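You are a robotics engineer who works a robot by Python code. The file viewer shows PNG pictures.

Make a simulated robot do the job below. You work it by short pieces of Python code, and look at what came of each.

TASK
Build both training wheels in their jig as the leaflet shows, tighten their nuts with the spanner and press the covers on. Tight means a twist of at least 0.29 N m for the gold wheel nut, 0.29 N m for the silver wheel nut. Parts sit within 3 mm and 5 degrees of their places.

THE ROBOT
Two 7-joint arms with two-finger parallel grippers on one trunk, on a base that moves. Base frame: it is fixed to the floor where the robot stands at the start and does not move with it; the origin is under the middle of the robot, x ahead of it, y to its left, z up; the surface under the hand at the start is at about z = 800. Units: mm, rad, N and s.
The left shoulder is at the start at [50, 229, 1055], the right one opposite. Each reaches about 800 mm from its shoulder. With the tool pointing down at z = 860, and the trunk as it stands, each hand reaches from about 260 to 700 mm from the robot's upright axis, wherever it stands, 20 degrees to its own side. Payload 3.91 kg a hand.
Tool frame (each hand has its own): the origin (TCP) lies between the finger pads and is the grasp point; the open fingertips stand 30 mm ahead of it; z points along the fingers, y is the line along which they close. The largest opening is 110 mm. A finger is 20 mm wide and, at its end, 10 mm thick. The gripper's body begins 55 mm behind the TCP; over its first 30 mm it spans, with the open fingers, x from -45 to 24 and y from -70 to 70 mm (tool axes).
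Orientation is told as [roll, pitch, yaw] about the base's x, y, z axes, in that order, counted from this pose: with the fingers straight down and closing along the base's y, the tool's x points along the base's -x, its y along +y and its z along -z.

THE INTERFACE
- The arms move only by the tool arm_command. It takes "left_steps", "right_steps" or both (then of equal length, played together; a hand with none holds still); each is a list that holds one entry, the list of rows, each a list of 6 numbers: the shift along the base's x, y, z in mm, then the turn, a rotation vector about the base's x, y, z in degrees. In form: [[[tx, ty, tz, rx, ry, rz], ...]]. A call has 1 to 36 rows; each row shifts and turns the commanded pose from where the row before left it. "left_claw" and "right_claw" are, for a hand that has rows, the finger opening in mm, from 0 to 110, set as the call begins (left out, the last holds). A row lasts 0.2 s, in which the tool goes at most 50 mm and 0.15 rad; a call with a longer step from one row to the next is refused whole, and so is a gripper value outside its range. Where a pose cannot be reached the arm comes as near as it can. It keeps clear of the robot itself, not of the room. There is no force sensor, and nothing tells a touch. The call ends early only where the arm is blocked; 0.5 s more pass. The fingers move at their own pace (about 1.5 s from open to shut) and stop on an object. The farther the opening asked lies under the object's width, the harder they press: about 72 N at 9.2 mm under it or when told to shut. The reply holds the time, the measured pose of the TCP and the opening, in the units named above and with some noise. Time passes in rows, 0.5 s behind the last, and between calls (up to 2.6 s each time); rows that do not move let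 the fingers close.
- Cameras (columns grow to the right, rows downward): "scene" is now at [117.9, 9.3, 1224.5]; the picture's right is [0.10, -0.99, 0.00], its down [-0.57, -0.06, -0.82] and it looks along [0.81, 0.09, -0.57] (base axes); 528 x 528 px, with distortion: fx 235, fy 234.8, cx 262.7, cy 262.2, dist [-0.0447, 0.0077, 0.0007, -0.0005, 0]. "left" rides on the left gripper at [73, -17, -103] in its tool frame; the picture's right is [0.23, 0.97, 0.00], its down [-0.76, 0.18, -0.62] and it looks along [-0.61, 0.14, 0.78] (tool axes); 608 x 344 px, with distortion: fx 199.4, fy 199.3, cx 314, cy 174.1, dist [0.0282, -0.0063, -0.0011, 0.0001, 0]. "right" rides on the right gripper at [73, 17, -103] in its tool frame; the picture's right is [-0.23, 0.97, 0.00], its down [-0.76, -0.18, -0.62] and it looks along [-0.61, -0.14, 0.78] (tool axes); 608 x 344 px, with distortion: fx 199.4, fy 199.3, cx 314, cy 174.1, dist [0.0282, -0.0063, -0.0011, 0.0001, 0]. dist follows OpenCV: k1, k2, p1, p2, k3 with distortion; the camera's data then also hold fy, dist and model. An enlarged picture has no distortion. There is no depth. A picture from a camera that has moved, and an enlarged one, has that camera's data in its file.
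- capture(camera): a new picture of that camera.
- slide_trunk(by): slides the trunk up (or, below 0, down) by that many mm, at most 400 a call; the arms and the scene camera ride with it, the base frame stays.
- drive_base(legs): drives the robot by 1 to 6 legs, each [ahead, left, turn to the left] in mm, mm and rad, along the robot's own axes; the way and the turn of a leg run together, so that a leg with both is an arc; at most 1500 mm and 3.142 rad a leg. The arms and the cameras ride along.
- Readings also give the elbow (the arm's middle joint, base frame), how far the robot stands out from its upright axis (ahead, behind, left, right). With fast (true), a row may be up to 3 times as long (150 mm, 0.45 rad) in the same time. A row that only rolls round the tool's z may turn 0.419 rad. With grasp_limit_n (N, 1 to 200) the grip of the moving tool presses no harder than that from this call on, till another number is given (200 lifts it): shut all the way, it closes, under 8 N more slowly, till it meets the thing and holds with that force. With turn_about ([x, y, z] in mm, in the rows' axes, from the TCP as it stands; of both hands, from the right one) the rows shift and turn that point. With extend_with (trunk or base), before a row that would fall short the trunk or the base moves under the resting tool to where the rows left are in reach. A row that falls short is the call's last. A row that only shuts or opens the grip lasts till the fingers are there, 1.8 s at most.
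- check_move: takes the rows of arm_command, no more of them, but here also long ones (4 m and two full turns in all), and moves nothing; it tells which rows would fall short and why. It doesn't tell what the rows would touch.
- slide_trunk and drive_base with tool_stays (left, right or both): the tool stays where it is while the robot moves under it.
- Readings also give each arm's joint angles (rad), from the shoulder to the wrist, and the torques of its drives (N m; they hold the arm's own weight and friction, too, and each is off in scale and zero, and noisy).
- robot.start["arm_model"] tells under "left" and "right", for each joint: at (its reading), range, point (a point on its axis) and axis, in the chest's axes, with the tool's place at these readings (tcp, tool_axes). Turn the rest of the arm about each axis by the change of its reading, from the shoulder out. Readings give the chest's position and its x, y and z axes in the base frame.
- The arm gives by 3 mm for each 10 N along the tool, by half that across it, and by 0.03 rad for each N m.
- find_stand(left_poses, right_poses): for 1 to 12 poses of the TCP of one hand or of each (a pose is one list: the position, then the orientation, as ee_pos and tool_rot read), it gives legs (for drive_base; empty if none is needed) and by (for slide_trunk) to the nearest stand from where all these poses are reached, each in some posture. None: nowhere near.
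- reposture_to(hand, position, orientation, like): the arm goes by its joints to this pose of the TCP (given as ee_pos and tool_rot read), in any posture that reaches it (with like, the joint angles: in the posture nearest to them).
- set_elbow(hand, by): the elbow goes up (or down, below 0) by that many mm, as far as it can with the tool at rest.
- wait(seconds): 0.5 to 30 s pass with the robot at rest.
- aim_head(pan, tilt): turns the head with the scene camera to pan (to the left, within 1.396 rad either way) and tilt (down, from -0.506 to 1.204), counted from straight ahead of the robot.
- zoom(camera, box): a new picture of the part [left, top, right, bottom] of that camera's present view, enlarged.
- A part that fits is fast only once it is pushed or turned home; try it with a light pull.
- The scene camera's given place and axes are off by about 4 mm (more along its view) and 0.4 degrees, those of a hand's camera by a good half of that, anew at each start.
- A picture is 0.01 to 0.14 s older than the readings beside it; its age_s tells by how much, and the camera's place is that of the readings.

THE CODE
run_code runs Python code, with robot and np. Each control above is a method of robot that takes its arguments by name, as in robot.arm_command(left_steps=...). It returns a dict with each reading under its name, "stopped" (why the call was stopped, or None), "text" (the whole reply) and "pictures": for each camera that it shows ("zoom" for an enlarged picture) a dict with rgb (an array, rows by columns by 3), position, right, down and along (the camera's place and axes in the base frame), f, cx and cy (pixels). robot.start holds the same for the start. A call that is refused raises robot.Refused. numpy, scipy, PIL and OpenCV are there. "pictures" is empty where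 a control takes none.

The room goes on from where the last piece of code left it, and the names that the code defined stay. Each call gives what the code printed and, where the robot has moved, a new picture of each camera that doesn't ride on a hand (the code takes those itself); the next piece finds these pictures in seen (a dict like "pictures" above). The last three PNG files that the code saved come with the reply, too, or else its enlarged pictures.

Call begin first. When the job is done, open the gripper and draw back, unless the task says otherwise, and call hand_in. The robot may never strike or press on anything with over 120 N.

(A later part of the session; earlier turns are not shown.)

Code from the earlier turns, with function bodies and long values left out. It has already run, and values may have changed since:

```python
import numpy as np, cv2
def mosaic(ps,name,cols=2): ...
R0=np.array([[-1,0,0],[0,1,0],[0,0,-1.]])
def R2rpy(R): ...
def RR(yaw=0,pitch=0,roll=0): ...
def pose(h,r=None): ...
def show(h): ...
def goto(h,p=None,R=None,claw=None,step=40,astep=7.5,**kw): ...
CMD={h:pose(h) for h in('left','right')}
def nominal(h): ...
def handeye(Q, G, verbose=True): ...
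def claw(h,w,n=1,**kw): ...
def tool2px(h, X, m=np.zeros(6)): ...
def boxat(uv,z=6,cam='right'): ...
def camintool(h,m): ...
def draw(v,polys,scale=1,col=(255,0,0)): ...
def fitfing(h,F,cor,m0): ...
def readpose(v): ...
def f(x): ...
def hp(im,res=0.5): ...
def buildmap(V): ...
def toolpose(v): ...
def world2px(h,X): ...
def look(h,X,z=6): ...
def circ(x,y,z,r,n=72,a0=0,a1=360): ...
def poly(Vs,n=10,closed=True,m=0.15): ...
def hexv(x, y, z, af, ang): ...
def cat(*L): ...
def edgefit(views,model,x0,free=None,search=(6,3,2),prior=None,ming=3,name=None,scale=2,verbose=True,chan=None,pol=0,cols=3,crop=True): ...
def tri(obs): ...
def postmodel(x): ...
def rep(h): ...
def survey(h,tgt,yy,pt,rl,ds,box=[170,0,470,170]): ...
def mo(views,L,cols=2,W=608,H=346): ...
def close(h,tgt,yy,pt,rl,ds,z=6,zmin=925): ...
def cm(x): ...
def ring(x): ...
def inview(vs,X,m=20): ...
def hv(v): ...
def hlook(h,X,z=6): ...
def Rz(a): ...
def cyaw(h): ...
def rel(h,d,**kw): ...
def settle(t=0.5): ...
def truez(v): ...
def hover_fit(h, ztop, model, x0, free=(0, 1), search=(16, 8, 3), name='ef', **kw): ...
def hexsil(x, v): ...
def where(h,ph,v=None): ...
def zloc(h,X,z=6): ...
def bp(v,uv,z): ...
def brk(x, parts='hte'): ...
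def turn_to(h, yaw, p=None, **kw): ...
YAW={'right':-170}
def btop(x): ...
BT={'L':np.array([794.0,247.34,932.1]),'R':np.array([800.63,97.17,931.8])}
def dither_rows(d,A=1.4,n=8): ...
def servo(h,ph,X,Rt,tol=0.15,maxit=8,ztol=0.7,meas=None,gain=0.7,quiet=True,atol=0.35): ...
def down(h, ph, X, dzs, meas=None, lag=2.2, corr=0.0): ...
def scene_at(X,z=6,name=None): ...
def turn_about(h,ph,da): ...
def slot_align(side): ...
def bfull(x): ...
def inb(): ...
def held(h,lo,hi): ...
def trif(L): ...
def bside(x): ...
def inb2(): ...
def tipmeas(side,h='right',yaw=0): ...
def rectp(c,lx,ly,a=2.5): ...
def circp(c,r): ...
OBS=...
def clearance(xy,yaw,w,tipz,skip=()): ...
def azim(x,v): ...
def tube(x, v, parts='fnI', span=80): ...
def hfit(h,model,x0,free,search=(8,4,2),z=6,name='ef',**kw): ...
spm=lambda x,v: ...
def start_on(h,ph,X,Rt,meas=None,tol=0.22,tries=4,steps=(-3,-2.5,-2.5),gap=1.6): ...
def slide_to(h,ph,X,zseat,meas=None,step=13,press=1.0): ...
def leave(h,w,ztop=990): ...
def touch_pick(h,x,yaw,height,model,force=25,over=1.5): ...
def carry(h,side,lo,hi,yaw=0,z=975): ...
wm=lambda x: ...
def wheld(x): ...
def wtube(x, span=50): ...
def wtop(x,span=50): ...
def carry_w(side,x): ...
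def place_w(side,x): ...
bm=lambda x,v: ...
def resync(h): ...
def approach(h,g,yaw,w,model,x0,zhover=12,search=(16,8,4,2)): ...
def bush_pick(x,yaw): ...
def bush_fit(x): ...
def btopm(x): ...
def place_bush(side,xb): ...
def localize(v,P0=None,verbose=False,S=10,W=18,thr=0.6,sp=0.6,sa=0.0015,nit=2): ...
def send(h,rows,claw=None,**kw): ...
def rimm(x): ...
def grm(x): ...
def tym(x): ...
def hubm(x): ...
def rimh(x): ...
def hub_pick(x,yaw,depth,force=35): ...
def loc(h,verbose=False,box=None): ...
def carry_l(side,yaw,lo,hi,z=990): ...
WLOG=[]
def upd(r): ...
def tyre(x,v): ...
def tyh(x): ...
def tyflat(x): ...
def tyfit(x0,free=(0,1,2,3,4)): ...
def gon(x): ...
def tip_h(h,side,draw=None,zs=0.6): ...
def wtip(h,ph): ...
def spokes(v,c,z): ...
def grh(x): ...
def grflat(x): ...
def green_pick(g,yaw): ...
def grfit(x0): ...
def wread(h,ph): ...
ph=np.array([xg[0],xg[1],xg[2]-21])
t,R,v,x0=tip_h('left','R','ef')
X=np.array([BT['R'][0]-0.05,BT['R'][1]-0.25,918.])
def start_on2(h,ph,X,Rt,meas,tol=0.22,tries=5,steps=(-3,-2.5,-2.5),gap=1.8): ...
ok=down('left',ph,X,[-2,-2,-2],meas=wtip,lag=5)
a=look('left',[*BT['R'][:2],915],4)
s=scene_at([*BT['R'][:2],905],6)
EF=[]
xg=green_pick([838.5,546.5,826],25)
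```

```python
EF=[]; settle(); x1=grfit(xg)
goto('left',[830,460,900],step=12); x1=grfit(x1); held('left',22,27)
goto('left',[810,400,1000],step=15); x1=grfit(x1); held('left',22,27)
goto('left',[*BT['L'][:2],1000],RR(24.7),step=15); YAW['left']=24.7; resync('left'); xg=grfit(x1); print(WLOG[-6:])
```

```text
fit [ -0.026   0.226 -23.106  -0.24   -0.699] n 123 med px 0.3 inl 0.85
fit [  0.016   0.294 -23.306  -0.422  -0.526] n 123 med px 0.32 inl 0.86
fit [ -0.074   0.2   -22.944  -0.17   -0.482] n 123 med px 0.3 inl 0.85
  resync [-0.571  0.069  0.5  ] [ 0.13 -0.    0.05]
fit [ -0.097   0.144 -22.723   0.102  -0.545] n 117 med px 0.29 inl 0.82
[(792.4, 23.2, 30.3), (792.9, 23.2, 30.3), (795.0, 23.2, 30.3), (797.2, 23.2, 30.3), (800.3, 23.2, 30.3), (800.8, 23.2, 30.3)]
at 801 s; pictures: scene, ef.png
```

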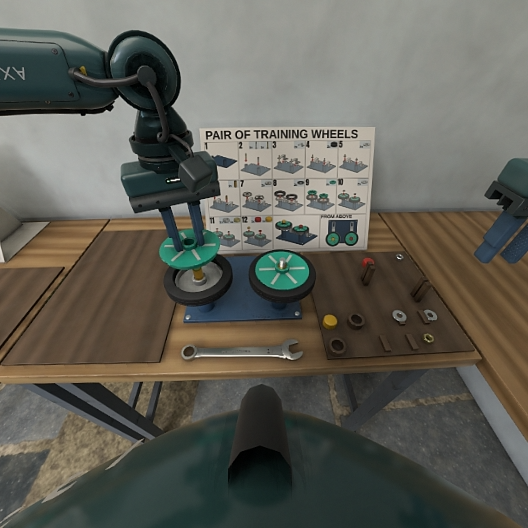

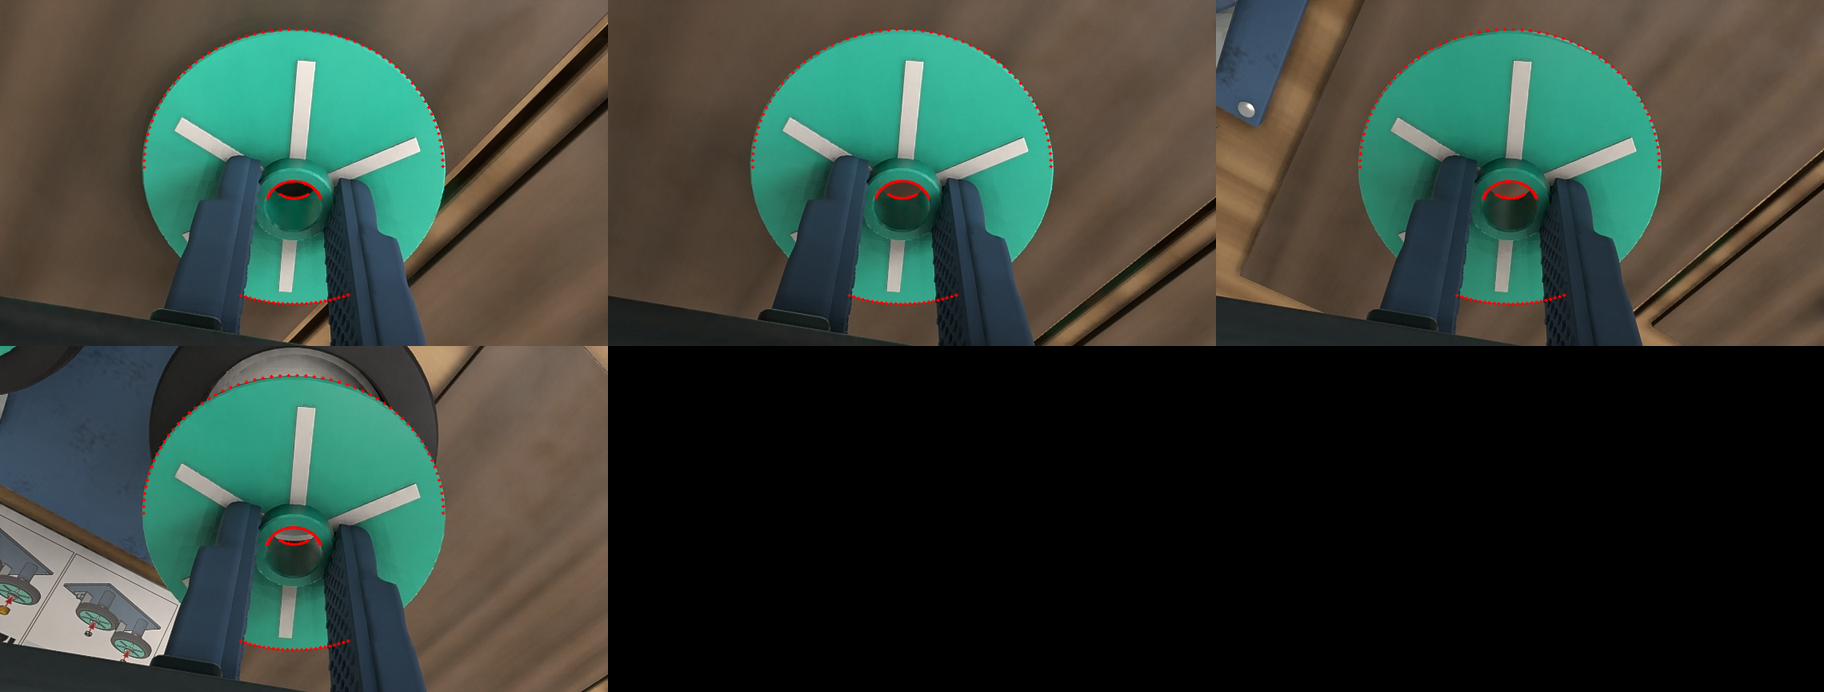

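```python
ph=np.array([0,0.2,-44.0]); SIDE='L'; Rt=RR(24.7); EF=[]
goto('left',[*BT['L'][:2],990],step=10); settle()
e=servo('left',ph,[*BT['L'][:2],937],Rt,tol=1.0,ztol=1.5,meas=wread)
rel('left',[0,0,-15.5],step=5); settle()
t,R,v,x0=tip_h('left','L','ef'); print(t,x0,ph); assert np.linalg.norm(t-x0)<2.5
X=np.array([BT['L'][0]-0.1,BT['L'][1]-0.15,918.])
ok=start_on2('left',ph,X,Rt,wtip); assert ok
ok=down('left',ph,X,[-4,-3,-3,-3,-3],meas=wtip,corr=0.5)
ok=down('left',ph,X,[-2,-2,-1.5],meas=wtip,lag=4.5)
s=scene_at([*BT['L'][:2],905],6); EF.append(s['rgb']); EF.append(hlook('left',[-10,0,-26],2.4)['rgb']); mosaic(EF,'ef',3)
```

```text
it 1 err [-0.23   0.611 -0.801] ang [-0.18 -0.02 -0.05] None
fit [ -0.397   0.142 -33.774 -22.215   5.03 ] n 40 med px 0.08 inl 0.85
[ -0.397   0.142 -33.774] [ -0.141   0.942 -33.772] [  0.    0.2 -44. ]
  it 2 err [-0.084 -0.013  0.492] ang [-0.17  0.05 -0.02] [-1.6  1.2 -0. ]
  at [-0.097  0.187 -1.586] z 916.4 lag 0.1 [-1.3 -0.7  0.7]
  at [ 0.021  0.165 -3.785] z 914.2 lag 0.4 [-0.8 -0.2  0.5]
  at [-0.165 -0.007 -5.898] z 912.1 lag 0.8 [-0.5 -0.   0.7]
  at [-0.429 -0.099 -9.72 ] z 908.3 lag 0.2 [-0.3 -0.4  0. ]
  at [ -0.223   0.086 -13.222] z 904.8 lag -0.3 [-1.   0.8 -0. ]
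  at [ -0.349  -0.051 -15.794] z 902.2 lag 0.1 [ 0.  -0.2  0. ]
  at [  0.177   0.106 -18.758] z 899.2 lag 0.1 [-0.   1.   0.8]
  at [  0.528   0.082 -21.634] z 896.4 lag 0.3 [-0.4 -0.7 -0. ]
  at [ -0.331  -0.296 -22.21 ] z 895.8 lag 1.4 [-0.8 -0.1  0. ]
  at [ -0.403  -0.258 -22.229] z 895.8 lag 3.4 [-0.8 -0.5  0.8]
  at [ -0.48   -0.317 -22.25 ] z 895.8 lag 4.9 [-0.6 -0.5  0.8]
at 811 s; pictures: scene, ef.png
```

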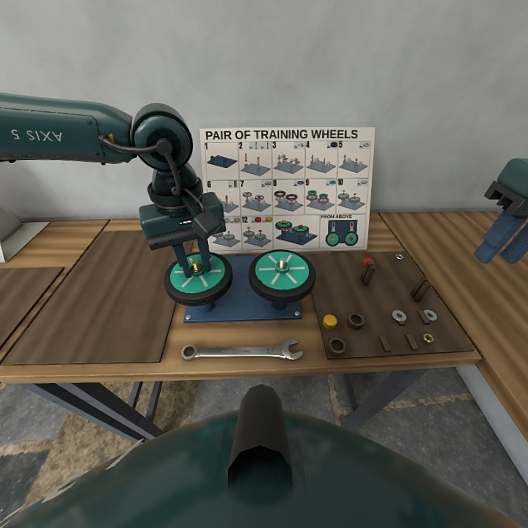

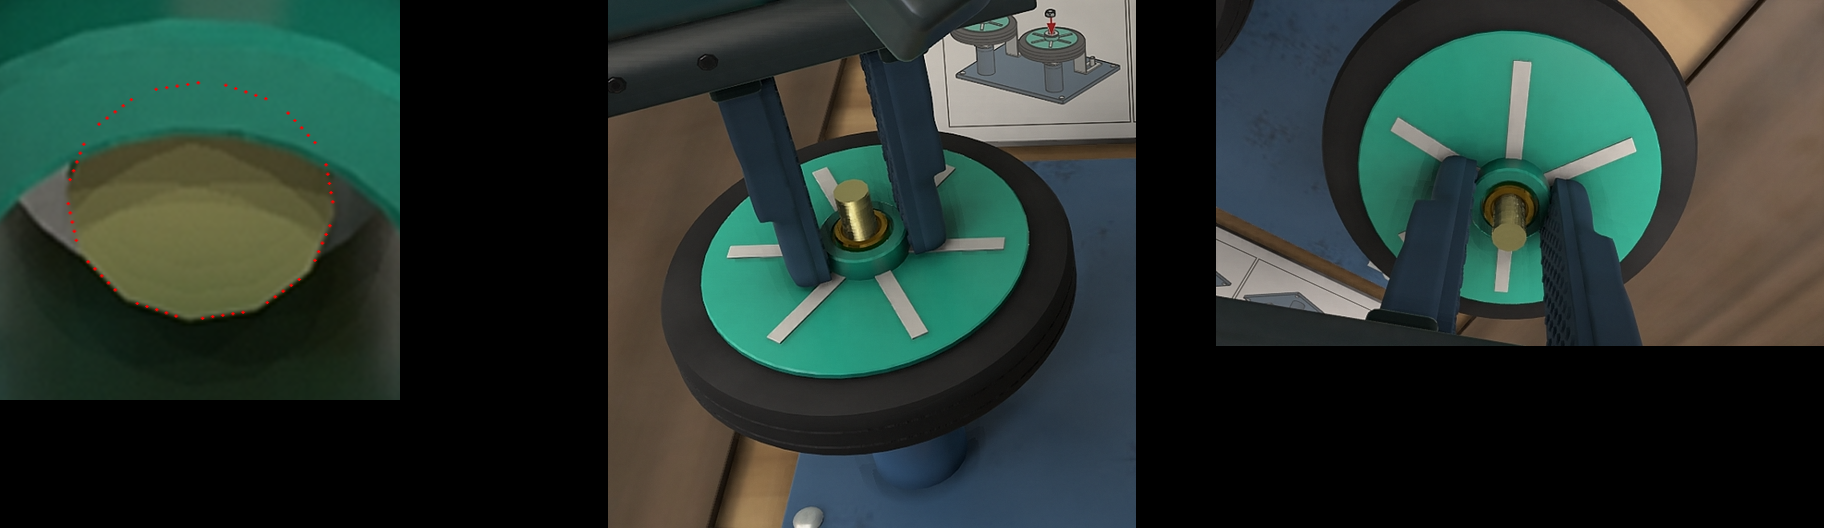

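```python
rel('left',[0,0,3.5]); leave('left',40,1010); goto('left',[740,480,1020],RR(20),step=35); YAW['left']=20
AZ=-13; GREEN=[-1,1.0,0]
def discm(x): return cat(circ(x[0],x[1],x[2]-2.6,48,70,AZ+180-88,AZ+180+88),circ(x[0],x[1],x[2]-.4,48,24,AZ-22,AZ+22))
DOFF={'L':np.array([0,0,-23.3]),'R':np.array([0,0,-23.3])}
def disc_h(h,side,draw=None):
    p,R=pose(h); W=BT[side]+DOFF[side]; x0=R0@R.T@(W-p); v=hlook(h,x0+[-8,0,0],2.4); p,R=toolpose(v); x0=R0@R.T@(W-p)
    A=R0@R.T
    def m(x):
        P,T=discm([0,0,0]); B=A@Rz(np.degrees(R2rpy(R))[2])
        return P@B.T+x[:3],T@B.T
    x=edgefit([hv(v)],m,x0,search=(10,6,3,2),verbose=bool(draw),name=draw,crop=False,scale=1,chan=GREEN,ming=4)
    return x[:3],R,v,x0
def wdisc(h,ph):
    t,R,v,x0=disc_h(h,SIDE); v['nloc']=np.round(t-x0,1)
    return BT[SIDE]+DOFF[SIDE]+R@R0@(np.array(ph)-t),R,v
def cal_disc(side,yaw=0,z=965):
    goto('right',[*BT[side][:2],990],RR(yaw),step=30,claw=36); YAW['right']=yaw; resync('right'); goto('right',[*BT[side][:2],z],step=10); settle()
    t,R,v,x0=tip_h('right',side,'ef',zs=3); d,R,v,x1=disc_h('right',side,'ef')
    print(side,'tip-pred',t-x0,'disc-tip',R@R0@(d-t)); return R@R0@(d-t)
EF=[]
for s_ in 'RL':
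    o=[cal_disc(s_,0,965),cal_disc(s_,0,955)]; DOFF[s_]=np.mean(o,0)
print(DOFF); rel('right',[0,0,35])
```

```text
resync [ 0.663  2.558 -0.9  ] [ 0.11 -0.   -0.23]
fit [ -0.275   0.771 -33.789   2.857   5.03 ] n 56 med px 0.1 inl 0.96
fit [ -0.609   0.314 -56.179] n 94 med px 0.22 inl 0.89
R tip-pred [-0.697  0.133  0.052] disc-tip [ -0.311  -0.404 -22.391]
  resync [-1.937 -1.942  0.9  ] [ 0.11 -0.   -0.23]
fit [ -1.72   -1.193 -22.216   2.441   5.03 ] n 57 med px 0.09 inl 1.0
fit [ -1.847  -1.693 -45.089] n 94 med px 0.3 inl 0.85
R tip-pred [-0.532 -0.442 -0.237] disc-tip [ -0.123  -0.453 -22.874]
  resync [2.229 1.069 0.1  ] [-0.11 -0.11 -0.23]
fit [  0.041   0.242 -31.589   2.189   5.03 ] n 57 med px 0.09 inl 0.96
fit [ -0.759  -0.172 -54.135] n 94 med px 0.25 inl 0.87
L tip-pred [0.289 0.112 0.353] disc-tip [ -0.791  -0.437 -22.546]
  resync [-1.271 -1.031 -0.9  ] [-0.11  0.06 -0.29]
fit [ -0.869  -1.263 -22.663   1.964   5.03 ] n 56 med px 0.11 inl 0.98
fit [ -1.751  -1.649 -45.124] n 94 med px 0.32 inl 0.86
L tip-pred [ 0.014 -0.576  0.232] disc-tip [ -0.886  -0.413 -22.461]
{'L': array([ -0.839,  -0.425, -22.503]), 'R': array([ -0.217,  -0.429, -22.632])}
at 830 s; pictures: scene, ef.png
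```

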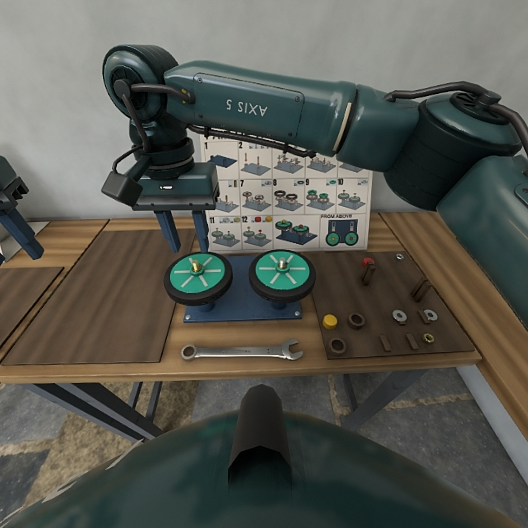

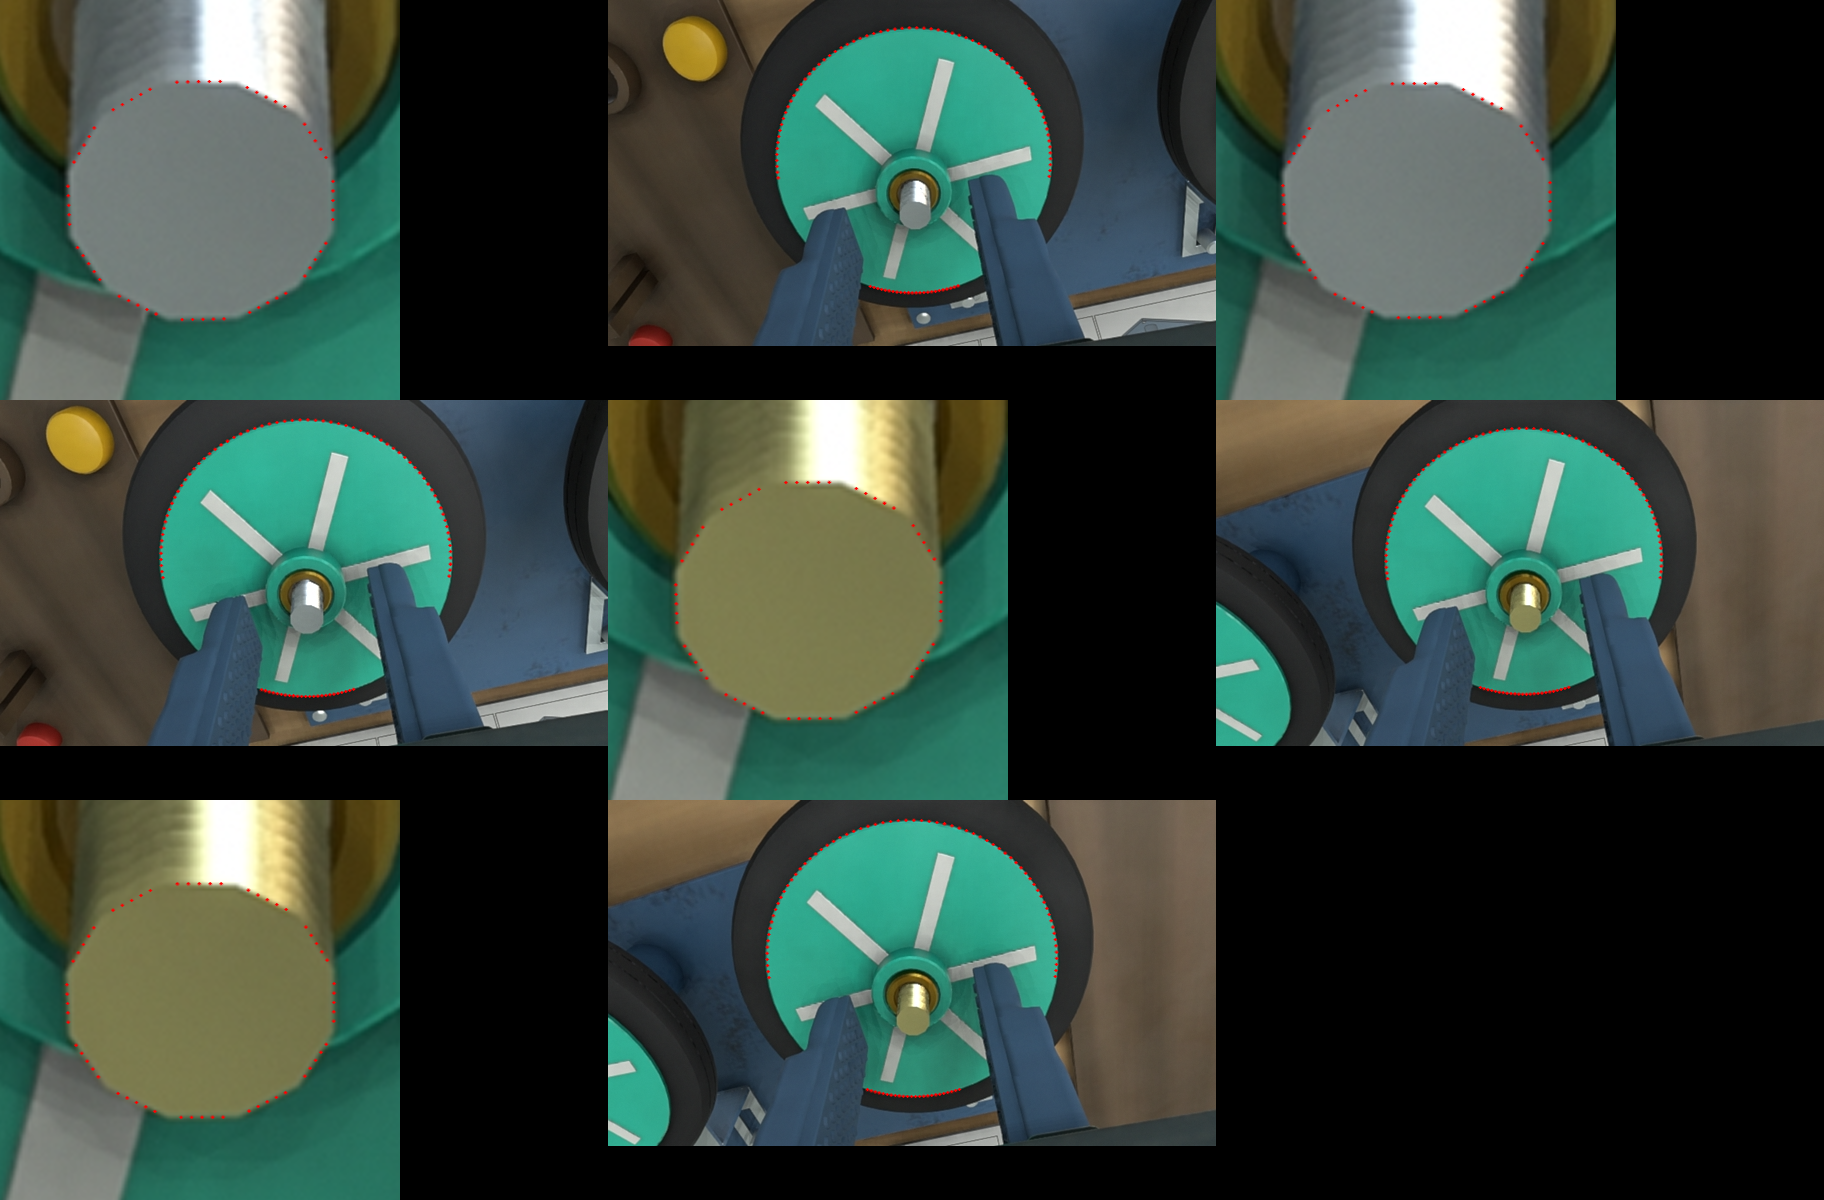

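```python
def wfull(x): return cat(circ(x[0],x[1],x[2]-.4,13,60,AZ-88,AZ+88),circ(x[0],x[1],x[2]-.4,5.465,40,AZ+180-85,AZ+180+85))
EF=[]
g=[764,-140.1,813.2]
x=approach('right',g,0,38,wm,[12.8,5.6])
rel('right',[x[0],x[1],x[2]+30-3.5],step=5); settle()
v=hlook('right',[0,0,-26.5]); zt=813.2-toolpose(v)[0][2]; print('by reading',zt)
x=edgefit([hv(v)],wm,[0,0,zt,12.8,5.6],free=[0,1],search=(12,6,3))
x=edgefit([hv(v)],wfull,x[:3],search=(4,2),name='ef')
```

```text
resync [1.5 1.3 0.6] [-0.11 -0.11 -0.23]
fit [  0.997   0.662 -41.275  12.8     5.6  ] n 77 med px 1.16 inl 0.42
by reading -26.675019987762994
fit [  0.969   0.229 -26.675  12.8     5.6  ] n 84 med px 1.07 inl 0.46
fit [  0.464   0.389 -25.453] n 100 med px 0.25 inl 0.91
at 838 s; pictures: scene, ef.png
```

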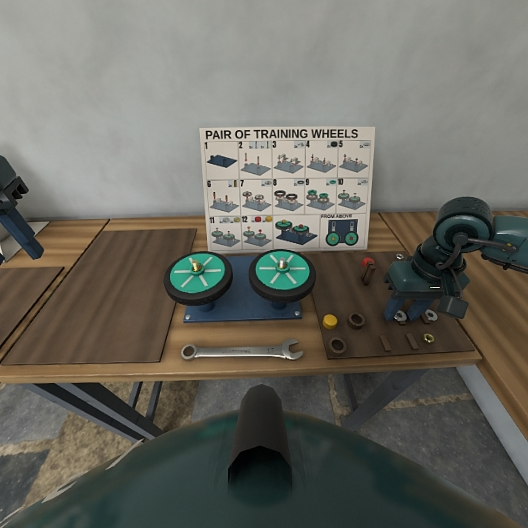

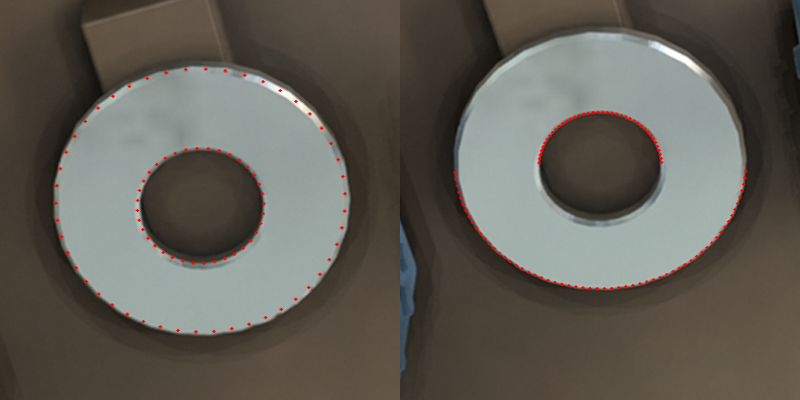

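```python
claw('right',0,grasp_limit_n=20); settle(); show('right'); rel('right',[0,0,12],step=4); held('right',22,27); del OBS['w1']
def carry_w2(x,zt):
    goto('right',[*CMD['right'][0][:2],990],step=20); held('right',22,27)
    turn_to('right',0,[850,172,990]); held('right',22,27); resync('right')
    v,x=hfit('right',lambda x:wtop(x),[x[0],-0.1,zt,13,5.465],(0,1),search=(12,8,4,2))
    return x
def place_w2(side,x):
    global SIDE; SIDE=side
    ph=np.array([x[0],x[1],x[2]-2])
    goto('right',[*BT[side][:2],990]); goto('right',[*BT[side][:2],970],RR(0),step=10); settle()
    ok=start_on('right',ph,BT[side],RR(0),steps=(-3,-2.5),tol=0.2,meas=wdisc)
    v=hlook('right',[0,0,-28]); EF.append(v['rgb']); mosaic(EF,'ef',2)
    return ok,ph
EF=[]
x=carry_w2(x,-25.8)
ok,ph=place_w2('L',x)
```

```text
right [ 763.4 -141.4  840.1] [ 0.    -0.115 -0.229] w 25.0 q [ 1.43  1.16 -1.49  2.12 -1.65  1.56 -2.18] t 839.5
  resync [-0.8 -0.6  0.7] [ 0.06 -0.23 -0.17]
fit [  0.643  -0.139 -25.8    13.      5.465] n 80 med px 0.16 inl 0.89
  it 2 err [-0.555  0.215 -0.462] ang [-0.    0.22  0.15] [-0.1  0.   0. ]
  it 3 err [-0.142 -0.08   0.328] ang [0.01 0.17 0.18] [-0.2 -0.7  0.4]
  at [ 0.437  0.17  -0.939] z 931.0 lag 0.8 [-0.1  0.4  0. ]
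  at [ 0.477  0.178 -3.44 ] z 928.5 lag 0.8 [-0.4 -0.5 -0.3]
at 851 s; pictures: scene, ef.png
```

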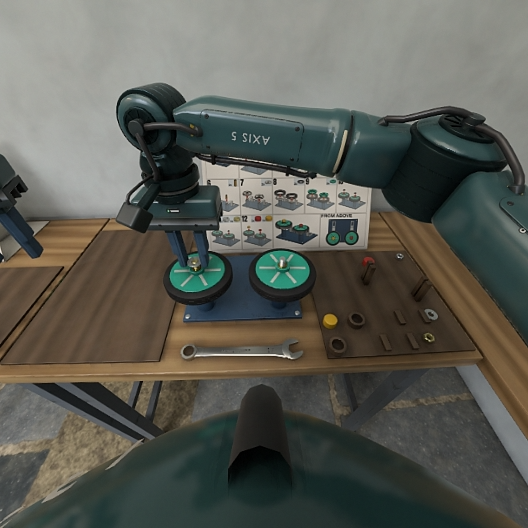

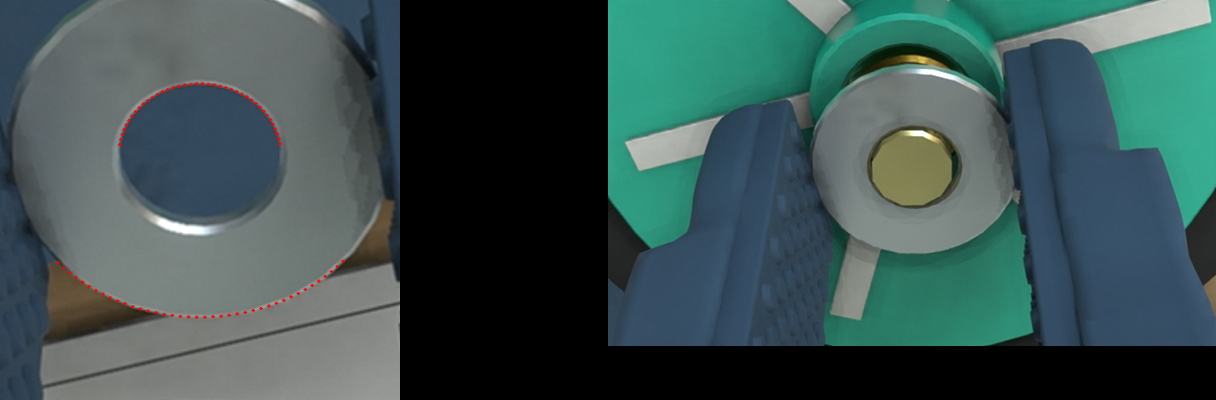

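```python
down('right',ph,BT['L'],[-5,-3.5],meas=wdisc,corr=0.7)
leave('right',38); settle(); EF=[look('right',[*BT['L'][:2],922])['rgb']]
g=[769.4,-210.3,807]
print(clearance([769.5,-213.3],-87.5,33,804.5,('w2',)))
turn_to('right',-87.5,[g[0],g[1]-3,990],claw=33); resync('right')
goto('right',[g[0]-3,g[1]-3,905],RR(-87.5),step=25); settle()
v,x=hover_fit('right',0,wm,[*g,12.8,5.6],free=(0,1),search=(16,8,4,2))
rel('right',Rz(-87.5)@[x[0]+3,x[1]-1.5,0]); rel('right',[0,0,-50],step=8); settle()
v,x=hover_fit('right',0,wm,[*g,12.8,5.6],free=(0,1),search=(16,8,4,2))
EF.append(hlook('right',[0,0,-35],4)['rgb']); mosaic(EF,'ef',2); show('right')
```

```text
at [ 0.549  0.35  -8.644] z 923.3 lag -0.2 [-0.4 -0.7 -1.6]
  at [  0.588  -0.592 -12.512] z 919.5 lag -0.6 [-0.4 -0.9 -0.5]
(1.6, 'st1')
  resync [-1.8  0.5 -0.7] [ 0.   -0.06 -0.05]
fit [ -4.647   2.691 -97.863  12.8     5.6  ] n 77 med px 0.41 inl 0.83
fit [ -2.389   1.249 -49.15   12.8     5.6  ] n 76 med px 0.86 inl 0.64
right [ 769.  -211.5  856.9] [  0.057   0.    -87.548] w 33.1 q [ 1.56  1.32 -1.6   2.04 -1.59  1.54 -0.9 ] t 863.4
at 863 s; pictures: scene, ef.png
```

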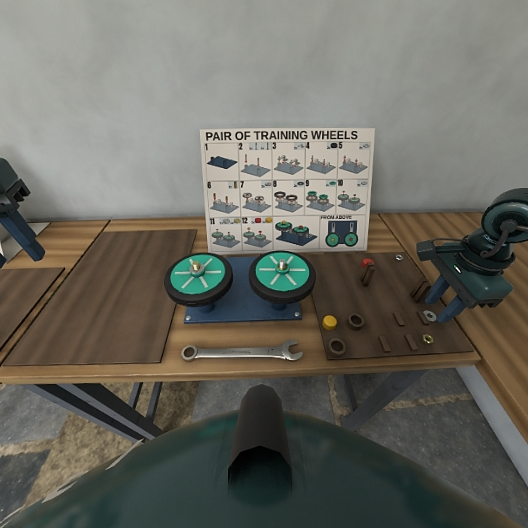

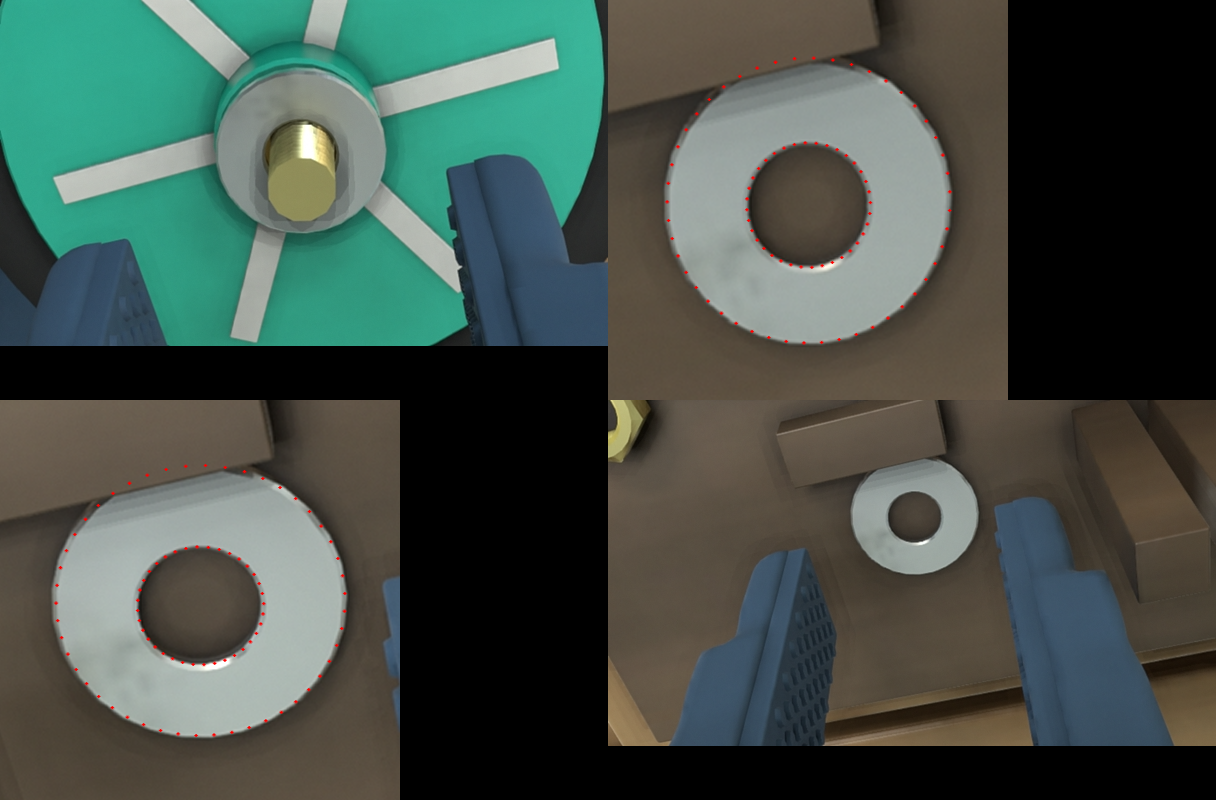

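```python
EF=[]
rel('right',Rz(-87.5)@[x[0]+2.5,x[1],0]+[0,0,x[2]-2+35],step=6)
v,x=hfit('right',wm,[-2.5,0,-33,12.8,5.6],(0,1),search=(12,6,3,2)); z1=pose('right')[0][2]
rel('right',Rz(-87.5)@[(x[0]+2.5)*.7,x[1]*.7,0]+[0,0,-7.5],step=3); settle(); print('down by',z1-pose('right')[0][2],pose('right')[0][2])
v,x=hfit('right',wm,[-2.5,0,-28.3,12.8,5.6],(0,1),search=(12,6,3,2))
rel('right',[0,0,1.2]); claw('right',0,grasp_limit_n=20); settle(); show('right')
rel('right',[-0.5,-2,4],step=2); rel('right',[-3,-1,10],step=4); held('right',22,27); del OBS['w2']
x=carry_w2(x,-28.3)
ok,ph=place_w2('R',x)
```

```text
fit [ -2.229  -0.467 -33.     12.8     5.6  ] n 71 med px 0.95 inl 0.51
down by 3.5 835.7
fit [ -3.269  -0.05  -28.3    12.8     5.6  ] n 75 med px 0.79 inl 0.65
right [ 770.5 -211.5  835.7] [  0.057   0.    -87.548] w 24.8 q [ 1.54  1.31 -1.65  2.02 -1.63  1.48 -0.9 ] t 867.8
  resync [ 0.9 -2.6  0.6] [-0.   -0.   -0.11]
fit [ -2.633  -0.104 -28.3    13.      5.465] n 80 med px 0.19 inl 0.94
  it 1 err [ 0.155 -0.348 -1.249] ang [-0.03  0.    0.19] [-1.1 -0.5 -0.1]
  it 9 err [-0.304  0.088  0.034] ang [ 0.03 -0.02  0.12] [-0.7 -0.5 -0.6]
  at [ 0.316  1.113 -0.471] z 931.5 lag 1.0 [-1.2 -0.6 -1.1]
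  at [ 0.232  1.175 -3.079] z 928.9 lag 0.9 [-1.9 -1.5 -0.2]
at 883 s; pictures: scene, ef.png
```

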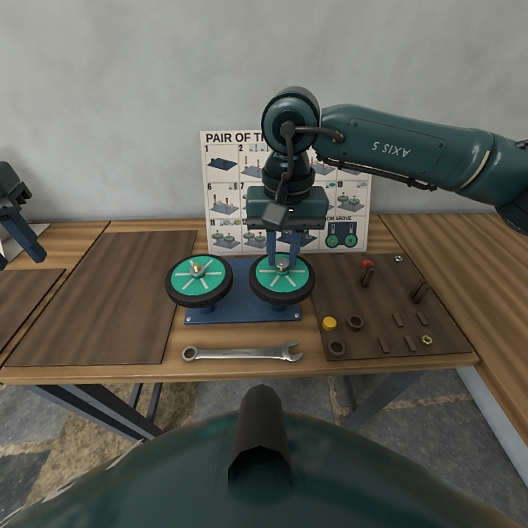

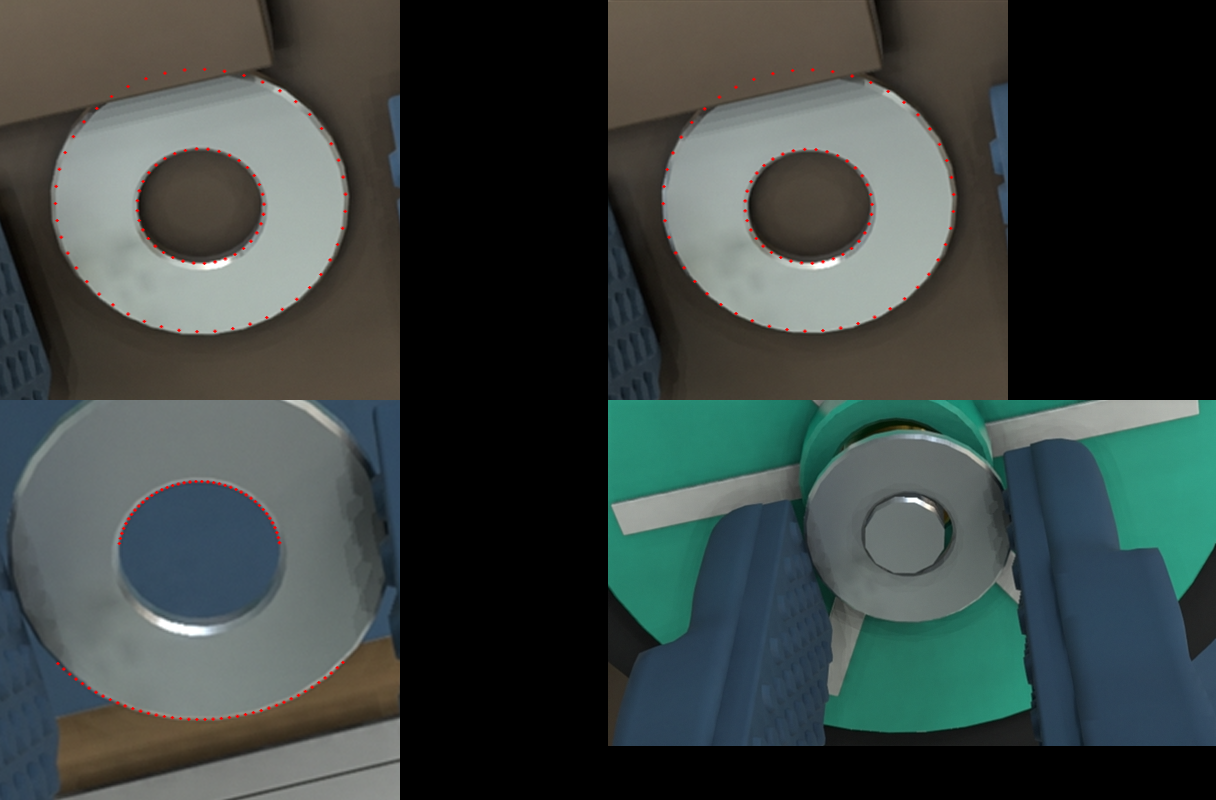

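```python
down('right',ph,BT['R'],[-5,-5],meas=wdisc,corr=0.8)
leave('right',38); settle(); EF=[look('right',[*BT['R'][:2],922])['rgb']]
g=[715.6,-176.4,813]
print([(y,clearance(g,y,28,804.5,('gnut',))) for y in (-27.5,-87.5,-147.5)])
turn_to('right',-87.5,[g[0],g[1],990],claw=28); resync('right')
goto('right',[g[0],g[1],875],RR(-87.5),step=30); goto('right',[g[0],g[1],853],step=10); settle()
v=look('right',g); EF.append(cv2.resize(v['rgb'][40:306,170:438],None,fx=2.2,fy=2.2,interpolation=cv2.INTER_CUBIC))
s=scene_at([965,250,835],6); EF.append(s['rgb']); mosaic(EF,'ef',3)
```

```text
at [ 0.278 -0.033 -8.588] z 923.4 lag -0.5 [-1.5 -1.1  1. ]
  at [ -0.064  -0.064 -12.638] z 919.3 lag 0.4 [-1.1 -1.1 -0.9]
[(-27.5, (2.5, 'B')), (-87.5, (6.9, 'D')), (-147.5, (2.5, 'B'))]
  resync [-0.9  1.1 -0.5] [-0.23 -0.01  0.01]
at 892 s; pictures: scene, ef.png
```

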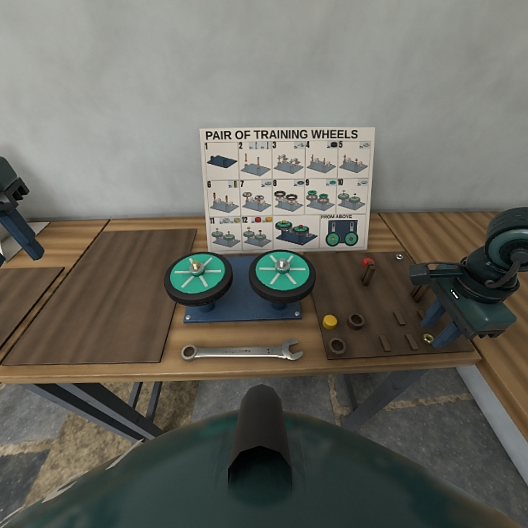

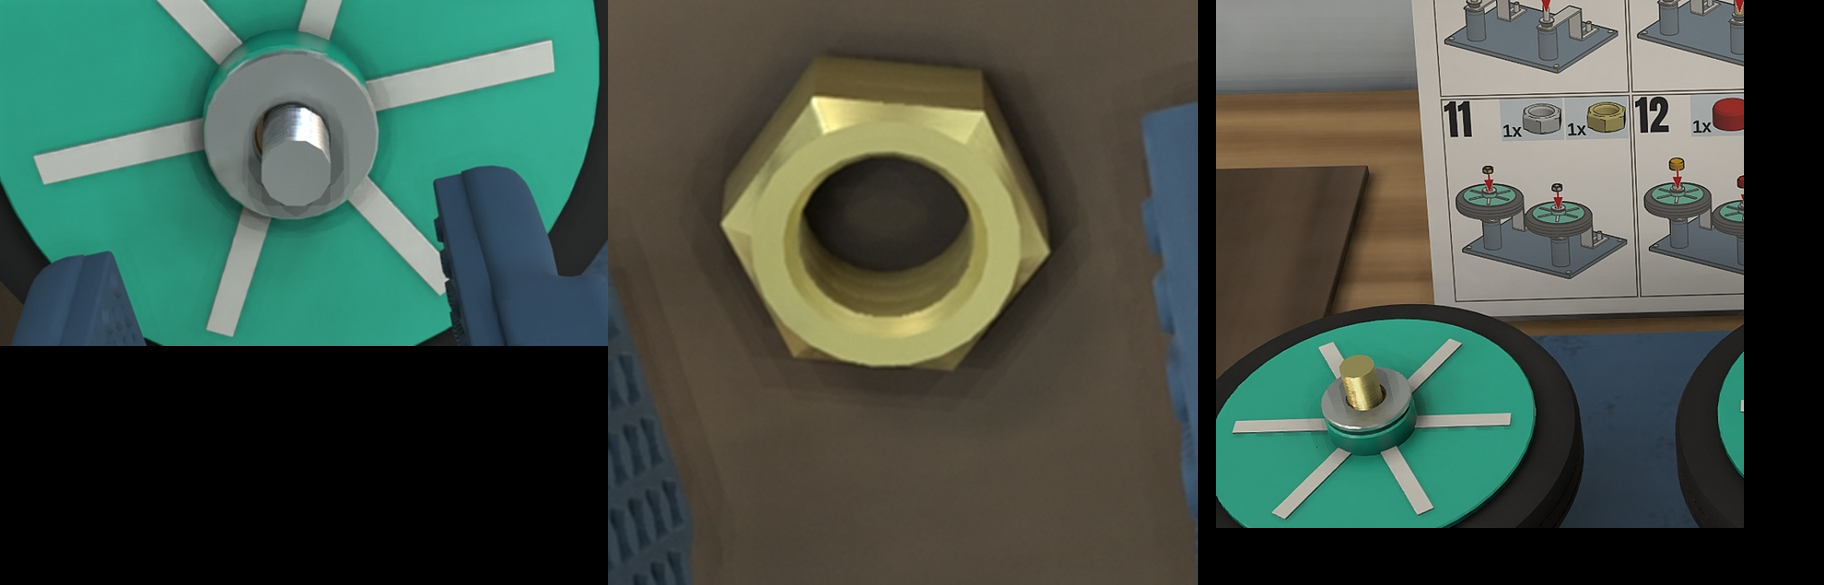

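```python
h_=hv(v); zt=813-toolpose(v)[0][2]; print(zt)
def px(u,w): return ((u-608)/2.2+170,w/2.2+40)
Cn=np.array([bp(h_,px(*q),zt-1.2) for q in[(813,96),(984,110),(1050,252),(952,371),(795,358),(721,223)]]); c=Cn.mean(0); print(c)
an=np.degrees(np.arctan2(Cn[:,1]-c[1],Cn[:,0]-c[0])); print(an%60,np.linalg.norm(Cn[:,:2]-c[:2],axis=1))
def nutm(x,v):
    # x,y,ztop,af,ang,h,ri
    C=v['P'][0]; L=[]; Bv=hexv(x[0],x[1],x[2]-x[5]+NB,x[3],x[4]); Tv=hexv(x[0],x[1],x[2]-NT,x[3],x[4])
    for k in range(6):
        th=NA+30+60*k
        if NSKIP and abs(np.cos(np.radians(th)))<0.3: continue
        n=np.array([np.cos(np.radians(th)),np.sin(np.radians(th)),0]); W=Bv if n@(C-[0,0,0])>8.5 else Tv
        L.append(poly([W[k],W[(k+1)%6]],12,False,0.12))
    L.append(circ(x[0],x[1],x[2]-0.9,x[6],24,AZ+180-60,AZ+180+60))
    return cat(*L)
NA=np.mean(an%60); NB=0.0; NT=1.0; NSKIP=False; EF=[]
xn=edgefit([h_],nutm,[c[0],c[1],zt,17,NA,8,5.2],free=[0,1,3,4,5,6],search=(6,4,2),name='ef')
```

```text
-40.179654607540556
[ -0.416  -1.223 -41.38 ]
[11.549 11.572 11.354 10.857 11.92  11.02 ] [9.954 9.994 9.945 9.96  9.951 9.918]
fit [ -0.581  -1.262 -40.18   17.136  11.195   6.737   5.331] n 93 med px 0.2 inl 0.83
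at 892 s; pictures: ef.png
```

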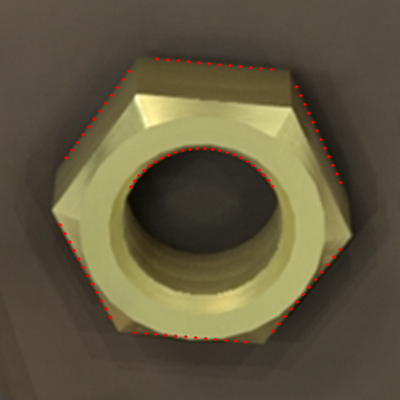

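```python
NB=1.2
def nut_pick(xn,yaw0):
    global NA,NSKIP
    da=(xn[4]+30)%60-30; yaw=yaw0+da
    turn_to('right',yaw,CMD['right'][0]+Rz(yaw0)@[xn[0],xn[1],0]); NA=0; NSKIP=False
    x=touch_pick('right',np.array([0,0,xn[2],17.1,0,8,5.3]),yaw,8,nutm,force=25,over=1.5)
    rel('right',[0,0,15],step=5); held('right',15,18)
    return x
def nut_fit(x):
    global NA,NSKIP; NA=0; NSKIP=True
    v,x=hfit('right',nutm,[x[0],-0.1,-22.3,17.1,0,8,5.3],(0,1,4,6),search=(8,4,2)); return x
EF=[]
x=nut_pick(xn,-87.5); del OBS['gnut']
goto('right',[*CMD['right'][0][:2],990],step=20); held('right',15,18)
turn_to('right',0,[850,172,990]); held('right',15,18); resync('right')
xn=nut_fit(x)
```

```text
fit [ -0.284  -0.673 -27.     17.1     0.      8.      5.3  ] n 93 med px 0.46 inl 0.76
  down by 4.7000000000000455 z 835.4
fit [ -0.215  -0.023 -22.3    17.1     0.      8.      5.3  ] n 93 med px 0.32 inl 0.86
right [ 716.2 -175.2  836.1] [  0.057  -0.172 -76.433] w 16.5 q [ 1.5   1.37 -1.62  2.27 -1.66  1.49 -0.9 ] t 897.3
  resync [ 1.8 -0.1 -1.4] [0.   0.   0.06]
fit [  0.046  -0.077 -22.3    17.1     0.021   8.      5.323] n 71 med px 0.14 inl 0.96
at 904 s; pictures: scene, ef.png
```

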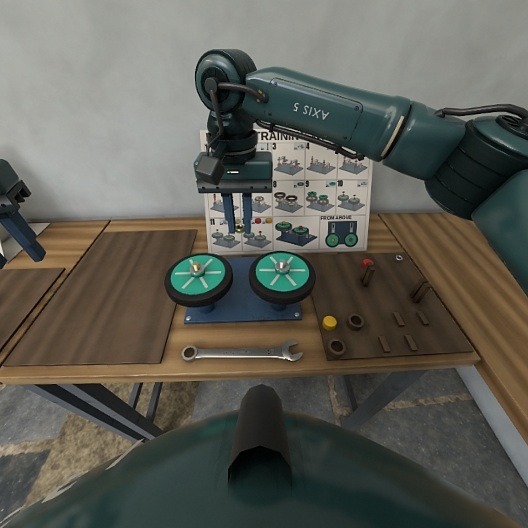

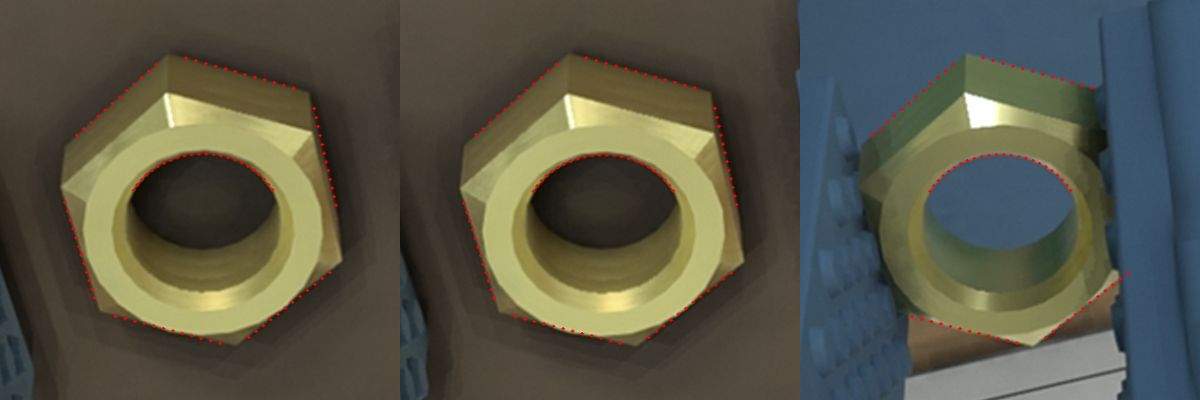

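```python
def recal(side,dx=17,z=968):
    goto('right',[BT[side][0]+dx,BT[side][1],990],RR(0),step=30); goto('right',[BT[side][0]+dx,BT[side][1],z],step=10); settle()
    t,R,v,x0=tip_h('right',side,'ef',zs=3); d,R,v,x1=disc_h('right',side,'ef')
    o=R@R0@(d-t); print(side,'tip-pred',t-x0,'disc-tip',o,'was',DOFF[side]); return o
EF=[]; o=recal('L'); DOFF['L']=np.r_[o[:2]+(DOFF['L'][2]-o[2])*np.array([-0.36,0.09]),DOFF['L'][2]]; print(DOFF['L'])
SIDE='L'; ph=np.array([xn[0],xn[1],-30.3])
goto('right',[*BT['L'][:2],968],step=8); settle()
servo('right',ph,BT['L']+[0,0,4],RR(0),tol=0.6,ztol=1.2,meas=wdisc)
servo('right',ph,BT['L']+[0,0,1.2],RR(0),tol=0.2,ztol=0.6,meas=wdisc,maxit=12)
ok=down('right',ph,BT['L'],[-2,-1.5,-1.5],meas=wdisc,lag=2)
EF.append(hlook('right',[0,0,-25])['rgb']); EF.append(scene_at([*BT['L'][:2],930],6)['rgb']); mosaic(EF,'ef',2); show('right')
```

```text
fit [-18.009  -0.753 -37.259   2.253   5.03 ] n 57 med px 0.1 inl 0.96
fit [-18.912  -1.125 -58.137] n 70 med px 0.1 inl 1.0
L tip-pred [-0.039  0.383 -0.234] disc-tip [ -0.887  -0.4   -20.878] was [ -0.839  -0.425 -22.503]
[ -0.302  -0.546 -22.503]
  it 2 err [ 0.304  0.355 -0.364] ang [ 0.04  0.02 -0.04] [-1.1 -0.2 -0.4]
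  it 9 err [ 0.067 -0.028 -0.237] ang [ 0.04  0.   -0.04] [-0.6 -0.   1.1]
  at [ 0.349  0.693 -0.471] z 931.5 lag 0.1 [-1.4  0.2  1.3]
  at [ 0.774  0.502 -2.462] z 929.5 lag -0.4 [-1.6 -0.   2.2]
  at [ 0.323  0.327 -4.142] z 927.8 lag -0.6 [-0.7  0.3  1.2]
right [793.  247.6 959.1] [0.    0.    0.057] w 16.4 q [ 1.72 -0.11 -1.46  1.31 -1.44  1.7  -1.7 ] t 914.7
at 915 s; pictures: scene, ef.png
```

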